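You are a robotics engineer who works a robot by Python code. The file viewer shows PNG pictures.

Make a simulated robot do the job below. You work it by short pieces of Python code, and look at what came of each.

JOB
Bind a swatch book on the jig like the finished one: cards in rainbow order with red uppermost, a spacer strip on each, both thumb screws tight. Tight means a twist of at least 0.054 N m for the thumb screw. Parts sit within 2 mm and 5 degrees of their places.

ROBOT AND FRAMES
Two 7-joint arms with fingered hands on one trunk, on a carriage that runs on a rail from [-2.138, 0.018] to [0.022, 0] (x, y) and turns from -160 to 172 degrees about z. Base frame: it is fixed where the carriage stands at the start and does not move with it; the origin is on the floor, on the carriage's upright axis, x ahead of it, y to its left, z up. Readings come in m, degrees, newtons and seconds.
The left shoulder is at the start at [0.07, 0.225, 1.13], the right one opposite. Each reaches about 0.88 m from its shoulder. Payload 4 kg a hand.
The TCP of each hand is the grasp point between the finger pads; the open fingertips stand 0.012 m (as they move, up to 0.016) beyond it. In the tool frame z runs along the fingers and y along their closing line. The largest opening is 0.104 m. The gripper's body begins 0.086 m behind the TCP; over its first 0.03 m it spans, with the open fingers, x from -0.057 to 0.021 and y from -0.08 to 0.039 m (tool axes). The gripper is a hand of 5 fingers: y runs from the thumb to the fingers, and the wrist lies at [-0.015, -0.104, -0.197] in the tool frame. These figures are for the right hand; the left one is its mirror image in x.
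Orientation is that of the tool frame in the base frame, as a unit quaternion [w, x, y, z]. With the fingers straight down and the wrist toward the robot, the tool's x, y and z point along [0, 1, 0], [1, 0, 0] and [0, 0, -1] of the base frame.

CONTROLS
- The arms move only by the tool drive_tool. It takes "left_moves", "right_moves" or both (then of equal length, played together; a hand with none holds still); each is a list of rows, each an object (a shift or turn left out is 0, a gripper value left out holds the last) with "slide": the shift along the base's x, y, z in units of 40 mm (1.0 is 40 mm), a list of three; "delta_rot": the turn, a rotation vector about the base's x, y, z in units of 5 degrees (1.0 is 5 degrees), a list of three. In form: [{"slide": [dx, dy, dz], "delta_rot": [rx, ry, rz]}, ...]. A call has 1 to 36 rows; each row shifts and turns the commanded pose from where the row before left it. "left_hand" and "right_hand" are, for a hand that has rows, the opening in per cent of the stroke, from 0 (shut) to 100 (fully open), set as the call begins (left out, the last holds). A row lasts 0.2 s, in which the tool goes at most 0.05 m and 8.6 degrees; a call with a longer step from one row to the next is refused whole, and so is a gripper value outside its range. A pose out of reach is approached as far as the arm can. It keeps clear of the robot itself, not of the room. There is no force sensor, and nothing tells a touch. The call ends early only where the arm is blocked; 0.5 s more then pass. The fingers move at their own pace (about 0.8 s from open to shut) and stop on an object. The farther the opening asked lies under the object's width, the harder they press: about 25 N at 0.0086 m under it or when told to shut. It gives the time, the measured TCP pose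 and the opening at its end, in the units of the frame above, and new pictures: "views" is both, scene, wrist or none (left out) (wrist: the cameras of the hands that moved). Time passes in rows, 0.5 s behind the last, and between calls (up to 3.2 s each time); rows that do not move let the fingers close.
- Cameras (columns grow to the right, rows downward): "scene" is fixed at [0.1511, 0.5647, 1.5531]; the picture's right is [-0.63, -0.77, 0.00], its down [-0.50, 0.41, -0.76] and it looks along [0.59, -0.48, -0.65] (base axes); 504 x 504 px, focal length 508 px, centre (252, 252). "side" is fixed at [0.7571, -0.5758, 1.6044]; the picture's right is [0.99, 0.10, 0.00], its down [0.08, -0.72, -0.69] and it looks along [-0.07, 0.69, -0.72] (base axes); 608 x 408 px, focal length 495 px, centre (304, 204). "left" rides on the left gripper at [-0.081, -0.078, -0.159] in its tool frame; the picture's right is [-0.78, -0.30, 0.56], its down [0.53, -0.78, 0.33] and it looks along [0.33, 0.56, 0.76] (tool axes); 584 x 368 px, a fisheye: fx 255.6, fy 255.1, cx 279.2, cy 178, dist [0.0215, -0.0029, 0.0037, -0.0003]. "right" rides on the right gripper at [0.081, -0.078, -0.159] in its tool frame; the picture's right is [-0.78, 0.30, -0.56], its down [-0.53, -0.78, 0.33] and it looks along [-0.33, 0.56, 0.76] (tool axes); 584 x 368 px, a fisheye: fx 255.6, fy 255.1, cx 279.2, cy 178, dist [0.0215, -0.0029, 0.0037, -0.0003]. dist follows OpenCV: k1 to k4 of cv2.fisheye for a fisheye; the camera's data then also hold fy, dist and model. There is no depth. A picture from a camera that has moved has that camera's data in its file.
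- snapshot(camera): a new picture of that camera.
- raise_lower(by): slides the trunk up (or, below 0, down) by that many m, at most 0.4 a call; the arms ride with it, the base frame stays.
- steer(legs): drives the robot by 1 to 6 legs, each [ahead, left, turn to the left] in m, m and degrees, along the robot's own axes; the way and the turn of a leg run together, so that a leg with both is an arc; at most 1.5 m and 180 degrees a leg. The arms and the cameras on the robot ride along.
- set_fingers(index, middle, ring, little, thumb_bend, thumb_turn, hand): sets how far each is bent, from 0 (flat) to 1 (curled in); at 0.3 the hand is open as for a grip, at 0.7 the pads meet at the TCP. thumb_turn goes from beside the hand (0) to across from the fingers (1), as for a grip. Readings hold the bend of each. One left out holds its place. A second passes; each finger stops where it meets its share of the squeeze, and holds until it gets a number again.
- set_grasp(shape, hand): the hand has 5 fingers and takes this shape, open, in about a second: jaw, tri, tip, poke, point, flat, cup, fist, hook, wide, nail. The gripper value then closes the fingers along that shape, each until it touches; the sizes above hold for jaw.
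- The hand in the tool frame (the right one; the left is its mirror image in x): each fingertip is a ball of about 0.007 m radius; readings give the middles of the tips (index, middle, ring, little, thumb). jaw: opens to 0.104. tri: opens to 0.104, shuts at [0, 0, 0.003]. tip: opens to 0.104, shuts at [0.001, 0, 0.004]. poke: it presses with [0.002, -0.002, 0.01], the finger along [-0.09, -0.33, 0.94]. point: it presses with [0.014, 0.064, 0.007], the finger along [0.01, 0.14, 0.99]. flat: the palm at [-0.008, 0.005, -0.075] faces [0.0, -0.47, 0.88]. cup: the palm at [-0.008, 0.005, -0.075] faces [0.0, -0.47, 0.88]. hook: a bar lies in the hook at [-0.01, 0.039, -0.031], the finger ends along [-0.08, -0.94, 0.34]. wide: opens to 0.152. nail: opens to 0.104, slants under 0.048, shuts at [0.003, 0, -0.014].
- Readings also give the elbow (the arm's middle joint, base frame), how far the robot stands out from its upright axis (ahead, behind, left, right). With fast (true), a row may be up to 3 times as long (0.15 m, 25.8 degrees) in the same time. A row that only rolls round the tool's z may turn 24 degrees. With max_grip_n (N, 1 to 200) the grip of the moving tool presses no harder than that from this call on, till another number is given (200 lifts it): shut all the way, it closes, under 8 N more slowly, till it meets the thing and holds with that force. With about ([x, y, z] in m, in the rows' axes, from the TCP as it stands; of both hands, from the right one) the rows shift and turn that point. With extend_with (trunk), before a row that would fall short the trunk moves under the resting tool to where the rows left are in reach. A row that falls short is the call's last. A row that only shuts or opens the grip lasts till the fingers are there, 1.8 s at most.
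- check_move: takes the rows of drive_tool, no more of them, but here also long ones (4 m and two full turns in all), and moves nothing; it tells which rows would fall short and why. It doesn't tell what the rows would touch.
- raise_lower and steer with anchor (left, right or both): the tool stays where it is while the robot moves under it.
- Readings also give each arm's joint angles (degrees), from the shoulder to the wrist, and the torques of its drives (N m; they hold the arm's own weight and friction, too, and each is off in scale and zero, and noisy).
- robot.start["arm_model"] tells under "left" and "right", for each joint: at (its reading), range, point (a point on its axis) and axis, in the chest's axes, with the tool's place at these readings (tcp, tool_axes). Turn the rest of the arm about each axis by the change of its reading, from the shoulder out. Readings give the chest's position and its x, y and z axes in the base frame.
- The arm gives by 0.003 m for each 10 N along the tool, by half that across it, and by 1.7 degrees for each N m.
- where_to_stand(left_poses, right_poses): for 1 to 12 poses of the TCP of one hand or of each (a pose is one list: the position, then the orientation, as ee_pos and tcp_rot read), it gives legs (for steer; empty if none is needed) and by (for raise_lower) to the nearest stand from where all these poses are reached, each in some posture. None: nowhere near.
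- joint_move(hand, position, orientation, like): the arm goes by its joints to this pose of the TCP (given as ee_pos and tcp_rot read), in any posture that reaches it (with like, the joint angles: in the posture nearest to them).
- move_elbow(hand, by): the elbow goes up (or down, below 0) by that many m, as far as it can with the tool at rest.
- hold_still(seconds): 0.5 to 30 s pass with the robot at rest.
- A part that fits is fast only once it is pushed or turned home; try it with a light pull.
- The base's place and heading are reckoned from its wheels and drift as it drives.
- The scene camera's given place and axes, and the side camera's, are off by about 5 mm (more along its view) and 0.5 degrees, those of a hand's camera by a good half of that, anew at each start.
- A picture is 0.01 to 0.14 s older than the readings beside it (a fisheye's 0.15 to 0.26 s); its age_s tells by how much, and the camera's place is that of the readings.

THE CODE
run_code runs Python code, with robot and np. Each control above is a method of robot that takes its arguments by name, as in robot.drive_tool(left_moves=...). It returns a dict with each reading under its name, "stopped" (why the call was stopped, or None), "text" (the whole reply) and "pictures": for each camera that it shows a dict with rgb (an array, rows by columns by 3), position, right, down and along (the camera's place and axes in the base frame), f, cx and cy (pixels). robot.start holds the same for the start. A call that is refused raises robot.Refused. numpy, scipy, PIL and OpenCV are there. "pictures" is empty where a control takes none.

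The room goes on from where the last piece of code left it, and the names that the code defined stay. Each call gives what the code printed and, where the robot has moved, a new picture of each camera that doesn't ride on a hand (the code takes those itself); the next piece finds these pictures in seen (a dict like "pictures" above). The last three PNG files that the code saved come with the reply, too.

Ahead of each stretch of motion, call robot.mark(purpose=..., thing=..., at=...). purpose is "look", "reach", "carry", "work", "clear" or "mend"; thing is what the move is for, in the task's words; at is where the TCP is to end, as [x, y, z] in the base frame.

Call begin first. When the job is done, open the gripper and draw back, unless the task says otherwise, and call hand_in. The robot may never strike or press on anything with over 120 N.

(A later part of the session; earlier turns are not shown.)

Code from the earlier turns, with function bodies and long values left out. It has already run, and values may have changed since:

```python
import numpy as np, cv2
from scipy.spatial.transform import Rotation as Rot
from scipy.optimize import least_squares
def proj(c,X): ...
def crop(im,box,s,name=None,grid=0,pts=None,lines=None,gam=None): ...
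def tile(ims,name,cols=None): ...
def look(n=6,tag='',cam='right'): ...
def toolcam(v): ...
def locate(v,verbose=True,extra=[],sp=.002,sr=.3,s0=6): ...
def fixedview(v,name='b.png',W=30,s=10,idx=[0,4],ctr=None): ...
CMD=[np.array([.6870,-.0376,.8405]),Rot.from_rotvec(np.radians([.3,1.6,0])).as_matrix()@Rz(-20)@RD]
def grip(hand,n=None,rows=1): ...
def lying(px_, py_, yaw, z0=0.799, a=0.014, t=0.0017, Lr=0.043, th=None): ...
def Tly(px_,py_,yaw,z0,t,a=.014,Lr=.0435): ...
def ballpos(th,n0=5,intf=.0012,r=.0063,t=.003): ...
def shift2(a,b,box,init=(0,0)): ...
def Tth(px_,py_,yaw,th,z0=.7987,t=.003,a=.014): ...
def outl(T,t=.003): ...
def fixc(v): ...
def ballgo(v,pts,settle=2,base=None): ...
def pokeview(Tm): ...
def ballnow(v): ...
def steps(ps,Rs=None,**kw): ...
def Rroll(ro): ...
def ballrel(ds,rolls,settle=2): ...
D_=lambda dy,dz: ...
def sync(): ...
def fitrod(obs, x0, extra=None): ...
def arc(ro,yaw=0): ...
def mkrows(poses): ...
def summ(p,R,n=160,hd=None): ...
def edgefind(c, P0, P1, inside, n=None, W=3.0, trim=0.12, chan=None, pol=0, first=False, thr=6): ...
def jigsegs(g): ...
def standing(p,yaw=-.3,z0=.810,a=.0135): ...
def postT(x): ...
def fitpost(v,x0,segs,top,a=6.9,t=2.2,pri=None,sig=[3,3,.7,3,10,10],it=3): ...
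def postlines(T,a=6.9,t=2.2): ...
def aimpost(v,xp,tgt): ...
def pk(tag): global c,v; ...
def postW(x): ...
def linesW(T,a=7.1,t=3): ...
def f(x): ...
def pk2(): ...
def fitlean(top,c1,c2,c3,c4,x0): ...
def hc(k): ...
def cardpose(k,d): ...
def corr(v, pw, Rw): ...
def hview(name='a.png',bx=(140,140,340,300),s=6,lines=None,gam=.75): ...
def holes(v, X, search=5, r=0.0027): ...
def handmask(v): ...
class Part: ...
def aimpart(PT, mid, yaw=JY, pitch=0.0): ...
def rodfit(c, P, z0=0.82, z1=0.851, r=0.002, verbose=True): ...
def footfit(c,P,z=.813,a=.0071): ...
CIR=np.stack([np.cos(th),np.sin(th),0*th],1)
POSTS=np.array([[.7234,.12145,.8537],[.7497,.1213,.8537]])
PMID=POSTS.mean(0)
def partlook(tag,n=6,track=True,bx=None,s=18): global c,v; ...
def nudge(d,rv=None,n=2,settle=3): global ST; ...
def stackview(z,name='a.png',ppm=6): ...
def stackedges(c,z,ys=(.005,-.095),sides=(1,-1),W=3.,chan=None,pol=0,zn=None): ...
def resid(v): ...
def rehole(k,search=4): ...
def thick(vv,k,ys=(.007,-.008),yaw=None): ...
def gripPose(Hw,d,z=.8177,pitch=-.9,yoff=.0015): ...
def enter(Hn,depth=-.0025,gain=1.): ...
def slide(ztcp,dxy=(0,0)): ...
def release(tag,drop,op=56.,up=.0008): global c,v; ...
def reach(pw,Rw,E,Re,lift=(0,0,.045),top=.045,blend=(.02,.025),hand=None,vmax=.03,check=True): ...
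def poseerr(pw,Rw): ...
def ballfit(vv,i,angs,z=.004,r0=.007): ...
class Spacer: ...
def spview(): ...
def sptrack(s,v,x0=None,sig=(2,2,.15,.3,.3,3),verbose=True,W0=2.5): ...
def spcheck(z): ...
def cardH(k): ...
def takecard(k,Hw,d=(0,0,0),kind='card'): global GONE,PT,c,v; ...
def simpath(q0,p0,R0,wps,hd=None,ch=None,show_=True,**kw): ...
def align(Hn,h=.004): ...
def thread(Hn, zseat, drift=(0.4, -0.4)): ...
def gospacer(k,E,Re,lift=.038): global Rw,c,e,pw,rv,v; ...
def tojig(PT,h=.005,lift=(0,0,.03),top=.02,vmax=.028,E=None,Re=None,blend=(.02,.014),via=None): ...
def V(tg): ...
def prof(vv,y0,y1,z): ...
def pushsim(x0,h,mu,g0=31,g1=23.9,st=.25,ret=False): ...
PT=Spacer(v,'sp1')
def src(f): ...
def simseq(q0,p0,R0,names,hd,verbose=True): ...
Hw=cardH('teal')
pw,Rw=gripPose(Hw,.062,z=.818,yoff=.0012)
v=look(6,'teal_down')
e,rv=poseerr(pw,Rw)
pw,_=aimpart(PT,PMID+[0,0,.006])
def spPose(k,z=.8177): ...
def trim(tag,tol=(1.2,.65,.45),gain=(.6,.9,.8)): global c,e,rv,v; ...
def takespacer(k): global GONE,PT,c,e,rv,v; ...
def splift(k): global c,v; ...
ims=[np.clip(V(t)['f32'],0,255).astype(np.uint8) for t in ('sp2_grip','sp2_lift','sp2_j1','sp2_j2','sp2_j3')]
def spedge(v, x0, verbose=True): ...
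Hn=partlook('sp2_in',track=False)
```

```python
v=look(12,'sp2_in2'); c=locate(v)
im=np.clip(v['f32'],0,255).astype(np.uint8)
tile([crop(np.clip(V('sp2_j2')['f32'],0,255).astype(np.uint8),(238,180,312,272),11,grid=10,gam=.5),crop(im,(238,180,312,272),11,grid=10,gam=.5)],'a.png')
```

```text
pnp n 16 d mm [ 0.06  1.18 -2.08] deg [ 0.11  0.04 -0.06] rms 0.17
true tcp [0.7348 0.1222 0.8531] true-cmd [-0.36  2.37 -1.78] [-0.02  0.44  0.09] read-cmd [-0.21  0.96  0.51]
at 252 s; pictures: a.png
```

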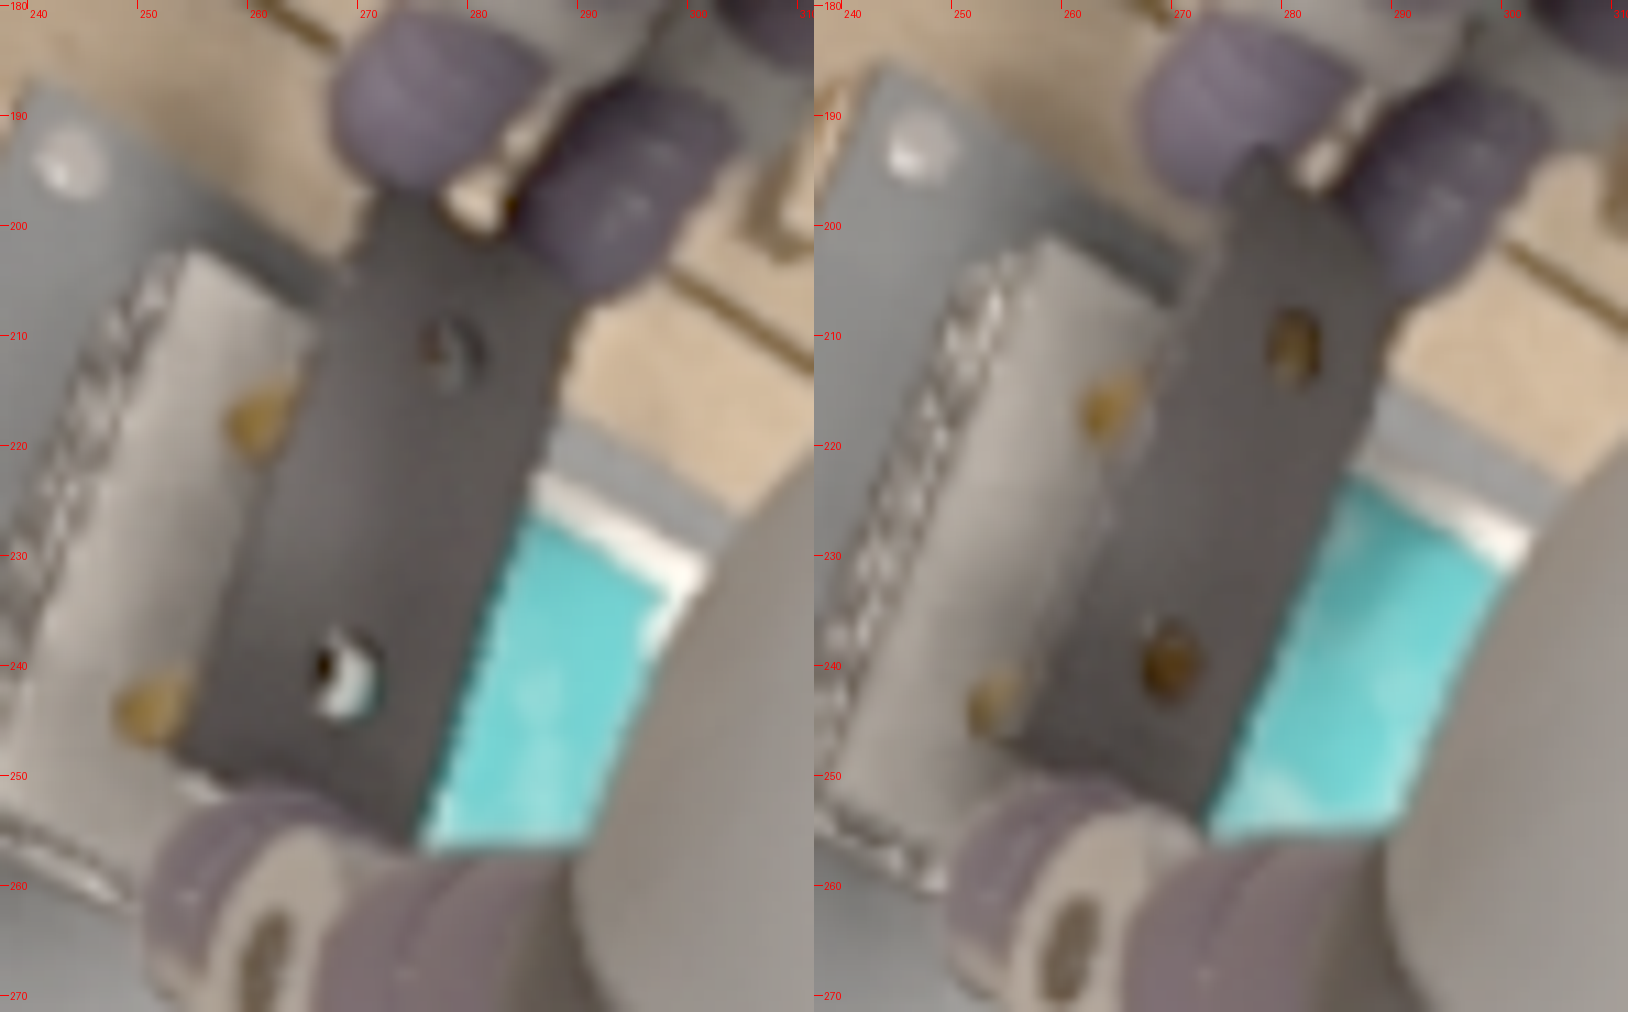

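```python
ct=toolcam(v)
ER=edgefind(ct,PT.T([.018,-.009,-.002]),PT.T([-.020,-.008,-.002]),PT.T([0,0,0]),n=24,W=4,trim=.02,thr=5,pol=1)
UR=np.array([u for t,u,nn,m in ER]); print(UR.round(1).tolist())
def linedist(P0,P1,u,x):
    Ls=proj(ct,PT.T(np.linspace(P0,P1,60),x)); i=np.clip(np.linalg.norm(Ls-u,axis=1).argmin(),0,58); d=Ls[i+1]-Ls[i]; d/=np.linalg.norm(d); return (u-Ls[i])@[-d[1],d[0]]
def f(x):
    r=[linedist([.024,-.01,0],[-.024,-.01,0],u,x)/.5 for u in UR[::2]]
    r+=list((proj(ct,PT.T([.013,0,0],x))-[281.2,211.2])/.3)+list((proj(ct,PT.T([-.013,0,0],x))-[269.9,239.8])/.3)
    r+=list((proj(ct,PT.T([.024,.01,0],x))-[278.3,192.6])/.7)
    r+=[linedist([.024,.01,-.002],[-.024,.01,-.002],np.array(u),x)/.7 for u in ((274.2,199),(264.3,226),(256.3,244.5))]
    # the middle finger and the thumb still touch the ends
    r+=[(PT.T([.024,-.009,-.001],x)[2]-.0035)/.0015,(PT.T([-.024,0,-.001],x)[2]-.003)/.0015]
    return r
o=least_squares(f,PT.x+[0,0,-2,0,15,0]); print(o.x.round(2),np.round(o.fun,1))
xs=o.x; R,t=PT.pose(xs); Rw_=v['Rtrue']@R; print('rot',np.degrees(Rot.from_matrix(Rw_).as_rotvec()).round(1))
for z in (0,-.002): print(z,((v['ptrue']+PT.T([[-.013,0,z],[.013,0,z]],xs)@v['Rtrue'].T-POSTS)*1e3).round(2).tolist())
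xo=PT.x.copy(); PT.x=xs; Ls=PT.lines(v)+[proj(c,P+CIR*.0023) for P in POSTS]; PT.x=xo
tile([crop(im,(238,180,312,272),11,grid=10,gam=.5,lines=Ls)],'a.png')
```

```text
[[289.6, 213.8], [288.9, 215.3], [288.5, 217.0], [288.0, 218.7], [287.3, 220.2], [286.5, 221.8], [286.0, 223.5], [285.2, 225.1], [284.8, 226.8], [284.1, 228.5], [283.4, 230.2], [282.9, 231.9], [282.2, 233.6], [281.4, 235.2], [280.9, 237.0], [280.0, 238.7], [279.5, 240.5], [278.7, 242.2], [277.9, 243.9], [277.3, 245.7], [276.8, 247.6], [276.2, 249.4], [275.4, 251.2], [274.4, 252.9]]
[-0.79  0.4  -1.34 -3.14 18.31  1.45] [-0.2 -0.4 -0.3 -0.3 -0.2 -0.1 -0.1 -0.   0.2  0.6  0.2  0.3  0.3 -0.2
  0.5  0.5  0.8  0.2  0.3 -1.4 -1.   0.4  0.1]
rot [18.4 -2.7 -1.4]
0 [[0.97, -1.14, -2.37], [0.63, -1.81, -1.27]]
-0.002 [[1.07, -0.51, -4.26], [0.73, -1.18, -3.17]]
at 252 s; pictures: a.png
```

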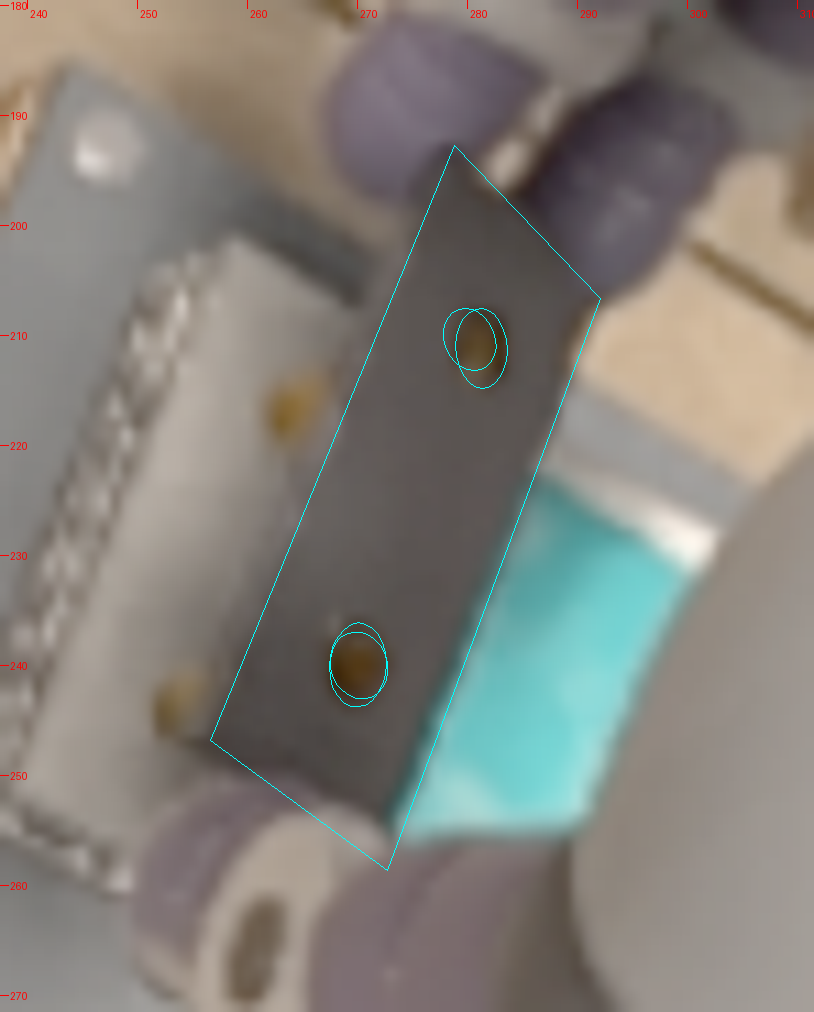

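```python
robot.mark(purpose='clear',thing='spacer strip',at=[0.7348,0.1222,0.8531])
r=steps([CMD[0]]*4,right_hand=56.)
v=look(8,'sp2_rel'); c=locate(v); spcheck(.8322)
```

```text
t 254.0 stopped None tcp [0.7333, 0.1213, 0.854] rotv [-0.16 -0.49 -0.49] w 0.0582 tri
  q [52.7, 120.1, -63.9, 115.5, -115.4, 68.9, -94.7] elbow [0.5193, -0.1851, 1.1229] chest [0.0218, 0.0001, 1.0225] base [0.0221, -0.0005, 74.9]
  bend [0.48, 0.48, 0.95, 0.97, 0.48, 1.0] tips [[0.0086, 0.0361, 0.004], [-0.0085, 0.0361, 0.0042], [-0.0253, -0.0066, -0.0561], [-0.037, -0.0078, -0.0627], [-0.0008, -0.0369, 0.0032]]
  tq [-0.7, 6.53, 9.78, 0.0, -0.92, 0.16, -0.11]
err [-1.9  1.4 -0.9]
pnp n 17 d mm [ 0.2   1.25 -2.1 ] deg [ 0.12  0.04 -0.07] rms 0.21
true tcp [0.7351 0.1223 0.8529] true-cmd [-0.09  2.39 -2.01] [0.   0.42 0.07] read-cmd [-0.07  0.89  0.32]
at 254 s; pictures: scene, side, a.png
```

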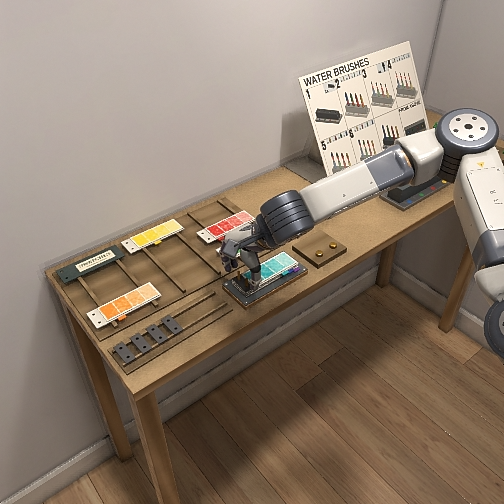

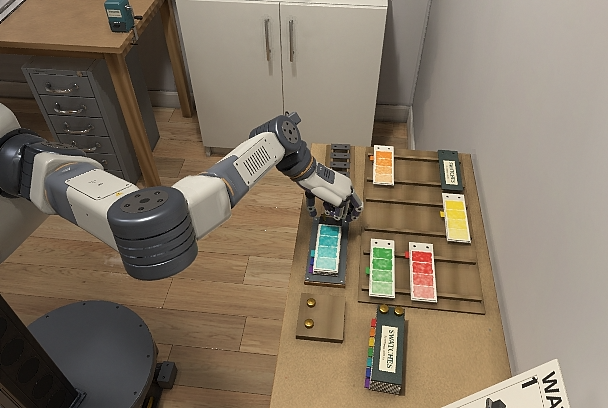

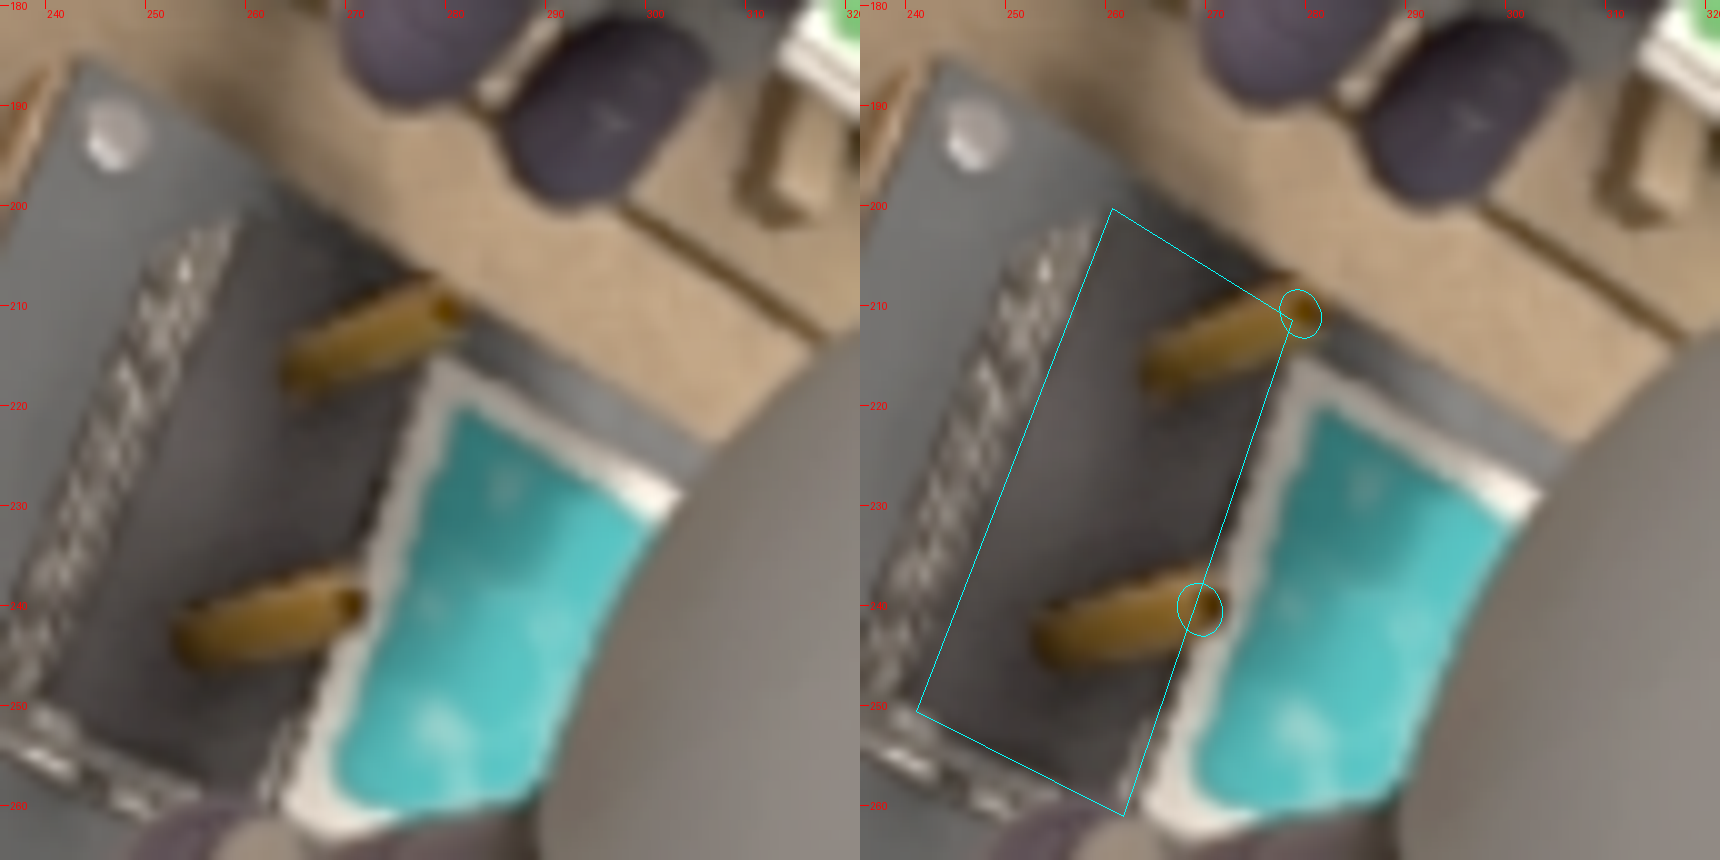

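```python
def gocard(k,d,E,Re,z=.8177,dz=0.,name=None):
    global v,c,pw,Rw,e,rv,Hw
    Hw=cardH(k); pw,Rw=gripPose(Hw,d,z=z,yoff=.0012)
    robot.mark(purpose='reach',thing=name or k+' card',at=[float(x) for x in pw])
    r=reach(pw+[0,0,dz],Rw,E,Re,lift=(0,0,max(.02,.875-CMD[0][2])),top=.05,blend=(.012,.025))
    v=look(6,k+'_down'); c=locate(v); e,rv=poseerr(pw,Rw); hview(bx=(140,100,380,320),s=5)
gocard('green',.05,(1.2,2.3,-1.9),(.15,.28,-.15))
```

```text
t 256.3 stopped None tcp [0.8435, 0.0316, 0.8185] rotv [-0.24 -1.05 -0.89] w 0.0584 tri
  q [56.7, 120.2, -78.7, 94.2, -111.7, 50.6, -112.4] elbow [0.5158, -0.1926, 1.1097] chest [0.0222, -0.0004, 1.0237] base [0.0221, -0.0005, 74.9]
  bend [0.48, 0.48, 0.95, 0.96, 0.48, 1.0] tips [[0.0086, 0.0361, 0.004], [-0.0085, 0.0361, 0.0042], [-0.0241, -0.0069, -0.0551], [-0.036, -0.0087, -0.0607], [-0.0008, -0.0369, 0.0032]]
  tq [-2.84, 6.67, 10.05, -0.25, -0.47, 0.04, 0.03]
  rows 11 err mm [-0.3  0.3 -1.1] deg [-0.09  0.13 -0.14]
pnp n 5 d mm [-0.15  1.46 -1.16] deg [ 0.06 -0.01  0.1 ] rms 0.38
true tcp [0.8438 0.0336 0.8167] true-cmd [ 0.05  2.31 -2.86] [ 0.06  0.19 -0.13] read-cmd [ 0.04  0.55 -1.63]
pose err mm [-1.15  0.01 -0.96] deg [-0.09 -0.09  0.02]
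tips [[0.8821, 0.0403, 0.8134], [0.8818, 0.0232, 0.8132], [0.809, 0.032, 0.8129]]
at 256 s; pictures: scene, side, a.png
```

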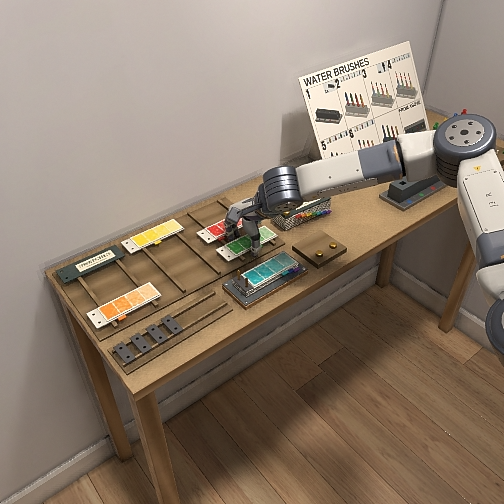

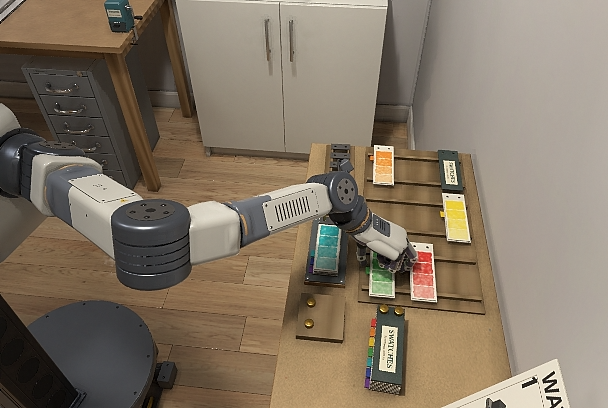

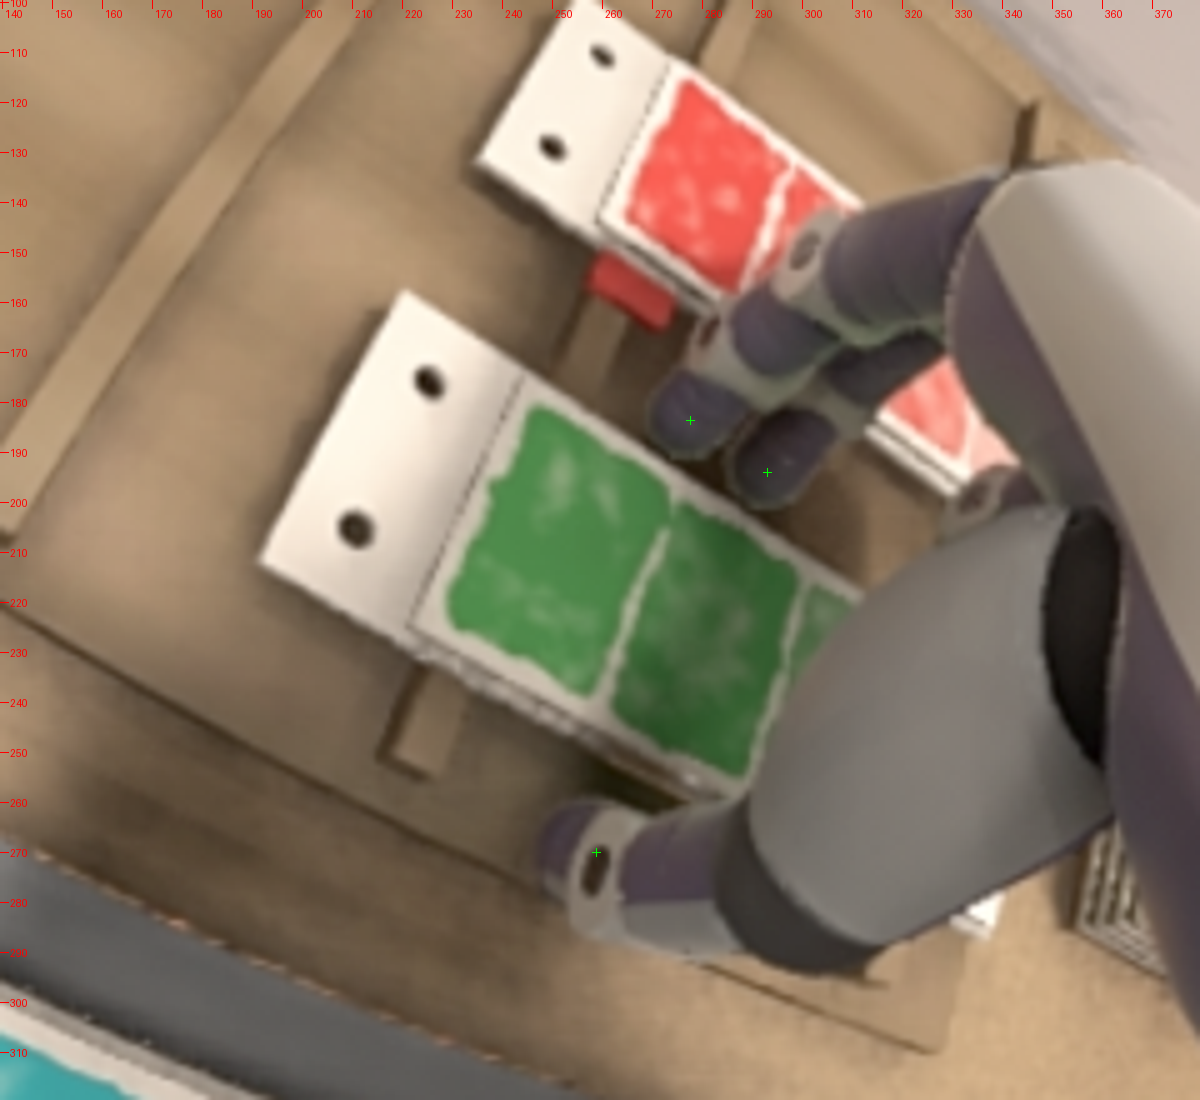

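```python
resid(v)
ok=trim('green_down2',tol=(1.3,1.5,.55),gain=(.8,.9,1.0)); resid(v)
if ok: takecard('green',Hw)
```

```text
{'green_a': [-0.02, 0.04], 'green_b': [0.08, 0.02], 'red_a': [-0.01, -0.04], 'red_b': [-0.03, 0.0], 'j1': [-0.19, -1.18]}
t 257.2 None q [56.6, 120.0, -78.5, 93.9, -111.5, 50.7, -112.7] tq [-2.04, 7.19, 9.99, -0.28, -0.77, -0.12, 0.01] w 0.0584 err [ 1.1  0.7 -0.1]
pose err mm [0.43 0.28 0.27] deg [-0.2  -0.09 -0.09]
{'green_a': [-0.08, 0.02], 'green_b': [0.14, -0.05], 'red_a': [0.0, 0.12], 'red_b': [-0.04, -0.09]}
t 258.9 stopped None tcp [0.8459, 0.0319, 0.8205] rotv [-0.24 -1.05 -0.89] w 0.044 tri
  q [56.6, 120.1, -78.5, 93.9, -111.5, 50.7, -112.7] elbow [0.5158, -0.1926, 1.1097] chest [0.0223, -0.0003, 1.0236] base [0.0221, -0.0005, 74.9]
  bend [0.53, 0.53, 0.99, 1.0, 0.53, 1.0] tips [[0.0088, 0.0295, 0.0036], [-0.009, 0.029, 0.0034], [-0.0249, -0.0063, -0.0623], [-0.0361, -0.0068, -0.0667], [-0.0002, -0.0305, 0.0026]]
  tq [-2.32, 7.09, 10.7, -0.02, -0.73, -0.08, -0.08]
err [ 1.2  0.6 -0.1]
pnp n 4 d mm [ 0.87  0.91 -1.25] deg [ 0.13 -0.07  0.08] rms 0.24
true tcp [0.8454 0.0336 0.818 ] true-cmd [ 0.71  2.32 -2.51] [-0.01  0.12 -0.09] read-cmd [-0.46  0.94 -1.17]
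track [-0.12  0.62 -0.2   0.16  0.06 -0.44] sd [0.02 0.02 0.03 0.05 0.04 0.03] cc 0.995 holes(tool mm) [[49.49, -12.09, 1.48], [49.73, 13.9, 2.01]]
tips [[0.8771, 0.0406, 0.815], [0.8763, 0.0228, 0.8153], [0.8169, 0.0325, 0.8149]]
at 259 s; pictures: scene, side, a.png
```

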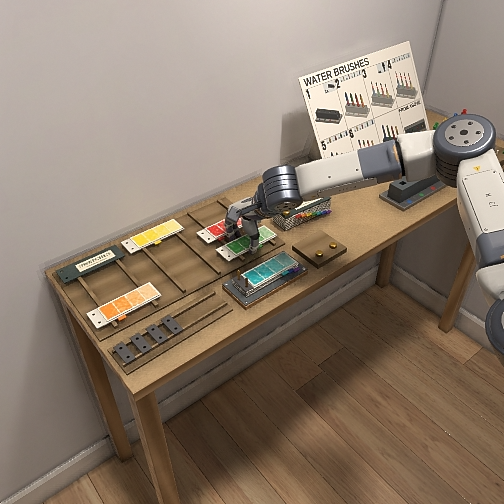

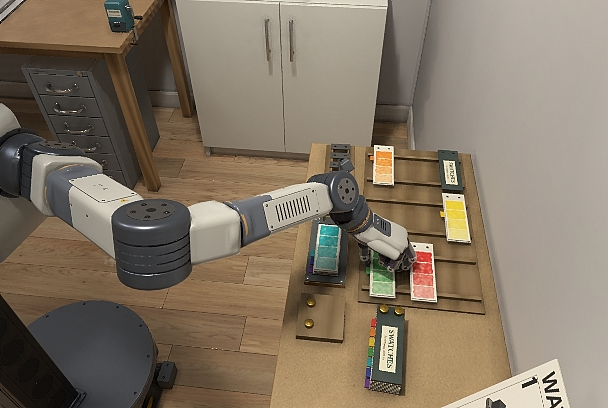

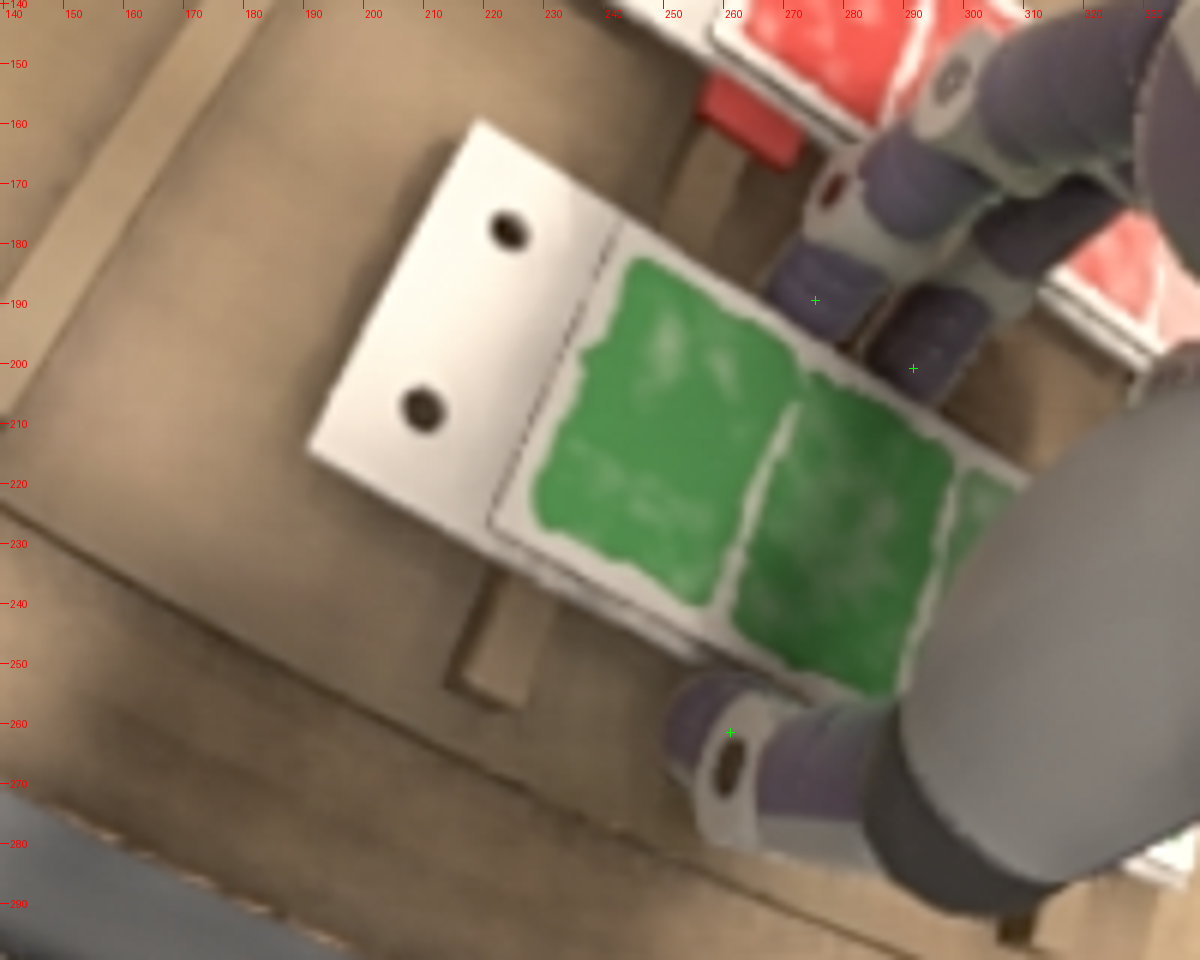

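```python
EJ=np.array([.9,2.4,-1.5])/1e3; RJ=np.array([0.05,.35,-.2])
pw,_=aimpart(PT,PMID+[0,0,.006]); robot.mark(purpose='carry',thing='green card',at=[float(pw[0]),float(pw[1]),.8375])
r=tojig(PT,h=.006,lift=(0,0,.05),top=.016,vmax=.024)
Hn=partlook('green_j1')
```

```text
margins [113.  18.  69.  25.  49.  51.  55.] end [  56.  129.  -70.  119. -115.   64.  -98.] elbow [ 0.48 -0.22  1.14] min elbow z 1.11
t 261.4 stopped None tcp [0.7336, 0.0697, 0.8615] rotv [-0.41 -1.38 -0.49] w 0.0435 tri
  q [55.7, 128.7, -69.5, 118.4, -114.6, 63.4, -98.4] elbow [0.4818, -0.2169, 1.1428] chest [0.0211, -0.0007, 1.0223] base [0.0221, -0.0005, 74.9]
  bend [0.53, 0.53, 1.0, 1.0, 0.53, 1.0] tips [[0.0081, 0.0292, 0.0044], [-0.009, 0.029, 0.0034], [-0.0249, -0.0063, -0.0623], [-0.0361, -0.0068, -0.0667], [-0.0002, -0.0305, 0.0026]]
  tq [-3.99, 6.27, 10.22, -0.41, -0.77, 0.14, 0.01]
  rows 12 err mm [-0.4  0.3 -1.6] deg [-0.1   0.13  0.12]
pnp n 12 d mm [-1.01  0.38 -0.48] deg [ 0.03 -0.05 -0.01] rms 0.2
true tcp [0.7339 0.0704 0.8617] true-cmd [-0.13  1.01 -1.42] [0.09 0.27 0.18] read-cmd [ 0.76  0.56 -0.96]
track [ 0.19  0.55 -0.13 -0.12  0.13  0.18] sd [0.02 0.02 0.02 0.05 0.04 0.04] cc 0.993 holes(tool mm) [[49.93, -11.63, 1.56], [49.89, 14.36, 1.95]]
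holes-posts mm [[-0.75, -1.04, 6.04], [-1.05, -1.12, 6.2]] mean [-0.9  -1.08  6.12] rot [ 0.12 -0.36 -0.51]
at 261 s; pictures: scene, side, a.png
```

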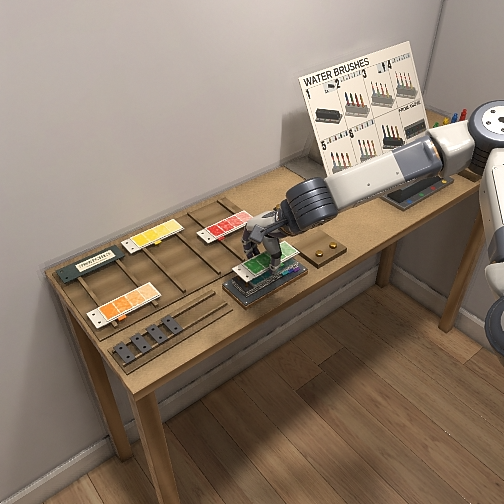

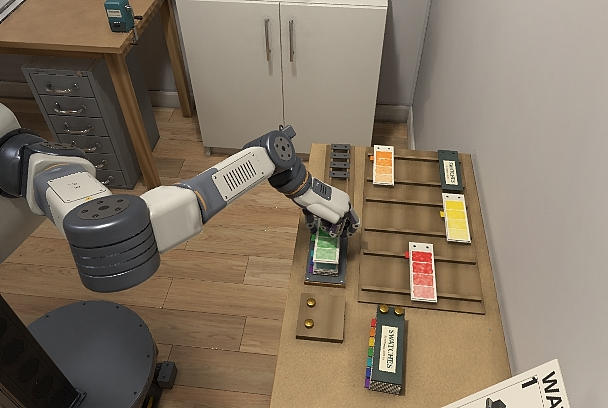

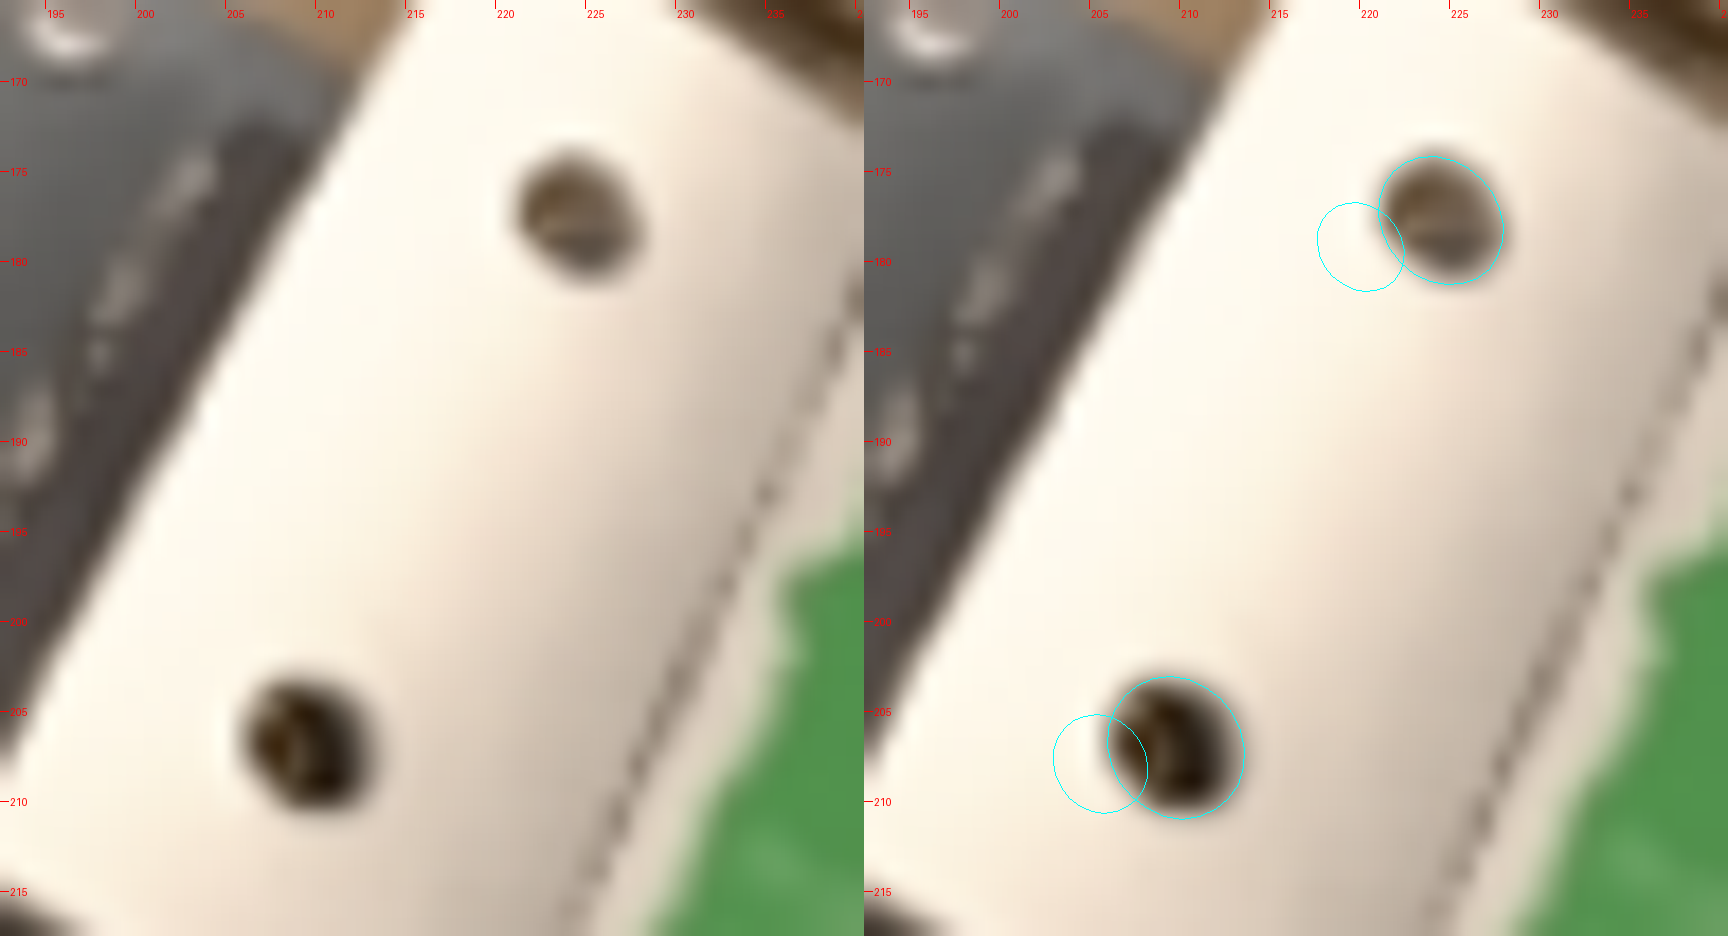

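```python
def pred(Hn,Et,w=.5):
    # part of the present offset between true and commanded pose goes away with the next move
    cur=v['ptrue']-CMD[0]; return Hn+w*(np.array(Et)/1e3-cur)
r=align(pred(Hn,(.8,2.4,-1.8)),h=.004)
Hn=partlook('green_j2')
```

```text
t 262.1 stopped None tcp [0.7338, 0.0694, 0.8604] rotv [-0.73 -1.05 -0.4 ] w 0.0435 tri
  q [55.4, 128.4, -69.3, 118.1, -114.3, 63.7, -98.7] elbow [0.4829, -0.2166, 1.1389] chest [0.0211, -0.0008, 1.0223] base [0.0221, -0.0005, 74.9]
  bend [0.53, 0.53, 1.0, 1.0, 0.53, 1.0] tips [[0.0081, 0.0292, 0.0044], [-0.009, 0.029, 0.0034], [-0.0249, -0.0063, -0.0623], [-0.0361, -0.0068, -0.0667], [-0.0002, -0.0305, 0.0026]]
  tq [-3.26, 6.18, 9.07, -0.19, -1.07, -0.01, -0.02]
err [-0.9 -0.4 -0.9]
pnp n 10 d mm [ 0.18  1.13 -0.61] deg [-0.01  0.02 -0.04] rms 0.16
true tcp [0.7344 0.0712 0.8601] true-cmd [-0.29  1.44 -1.26] [-0.17  0.25 -0.04] read-cmd [-0.37  0.4  -0.64]
track [ 0.19  0.56 -0.12 -0.14  0.13  0.19] sd [0.02 0.02 0.02 0.05 0.04 0.04] cc 0.993 holes(tool mm) [[49.93, -11.63, 1.56], [49.89, 14.37, 1.95]]
holes-posts mm [[-0.27, -0.24, 4.12], [-0.57, -0.32, 4.14]] mean [-0.42 -0.28  4.13] rot [-0.25 -0.04 -0.51]
at 262 s; pictures: scene, side, a.png
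```

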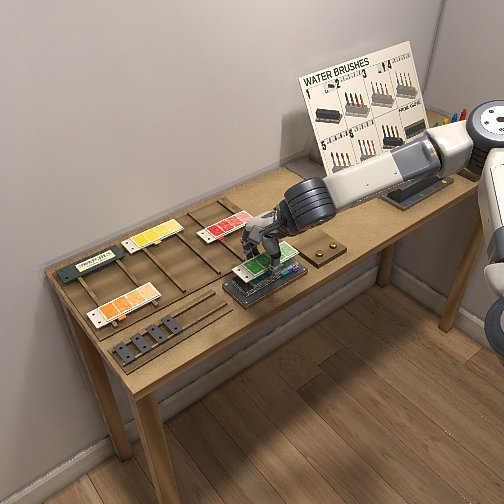

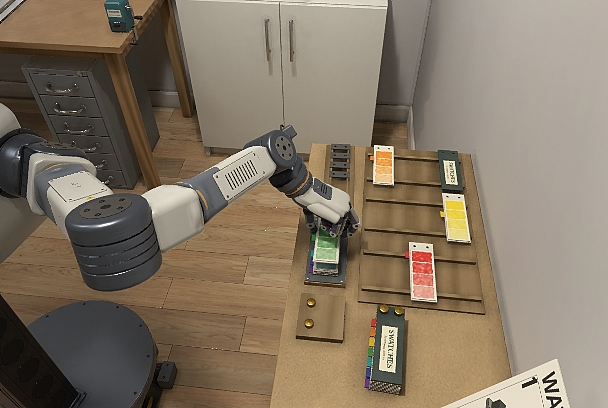

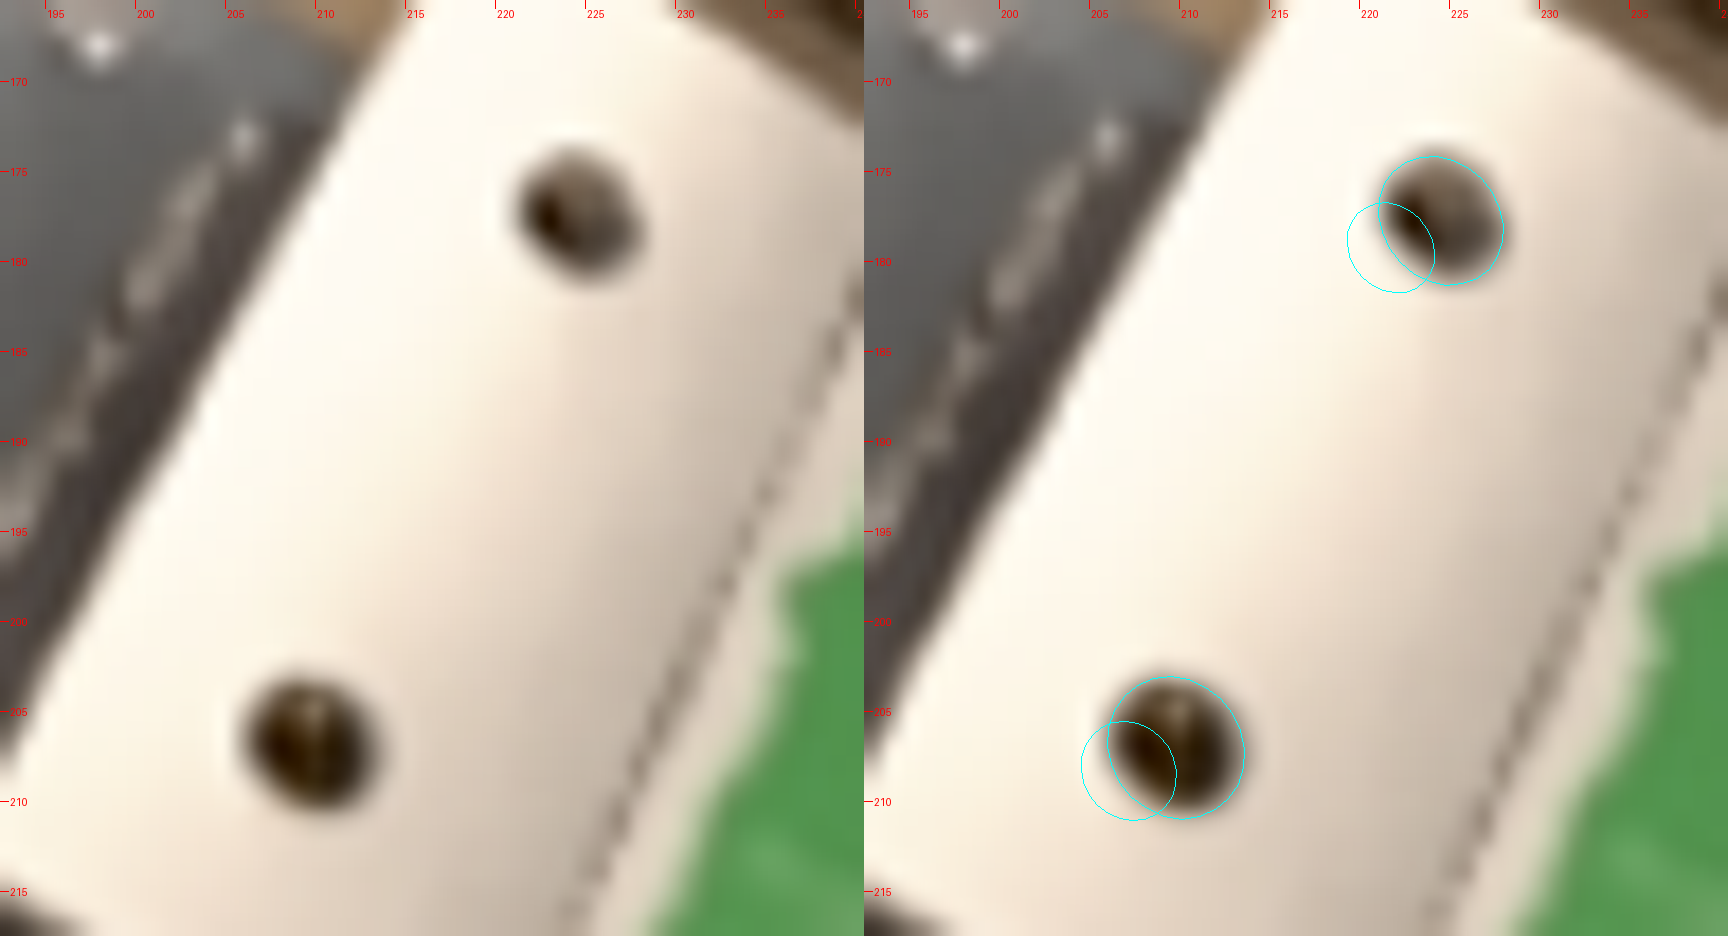

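```python
r=enter(pred(Hn,(.8,2.2,-1.8),.35),depth=-.002)
Hn=partlook('green_in')
```

```text
t 263.4 stopped None tcp [0.7349, 0.0706, 0.8549] rotv [-0.41 -1.22 -0.16] w 0.0444 tri
  q [55.5, 128.2, -70.4, 118.1, -115.1, 62.6, -98.1] elbow [0.4829, -0.2162, 1.1386] chest [0.0211, -0.0008, 1.0223] base [0.0221, -0.0005, 74.9]
  bend [0.53, 0.53, 1.0, 1.0, 0.53, 1.0] tips [[0.0081, 0.0292, 0.0044], [-0.009, 0.029, 0.0034], [-0.0249, -0.0063, -0.0623], [-0.037, -0.0066, -0.0681], [-0.0014, -0.0315, 0.0036]]
  tq [-3.65, 6.16, 10.02, -0.24, -0.79, 0.05, -0.11]
err [ 0.   0.8 -0.3]
pnp n 11 d mm [-0.15  0.36 -1.34] deg [-0.01  0.1   0.05] rms 0.17
true tcp [0.7345 0.0715 0.8537] true-cmd [-0.35  1.68 -1.5 ] [-0.12  0.23 -0.01] read-cmd [ 0.02  1.29 -0.03]
track [-0.39  0.52 -0.18  0.06  0.74 -0.37] sd [0.02 0.02 0.03 0.04 0.04 0.03] cc 0.992 holes(tool mm) [[49.2, -12.14, 0.94], [49.42, 13.86, 1.42]]
holes-posts mm [[-0.84, -0.77, -1.39], [-1.14, -0.47, -1.47]] mean [-0.99 -0.62 -1.43] rot [0.65 0.18 0.32]
at 264 s; pictures: scene, side, a.png
```

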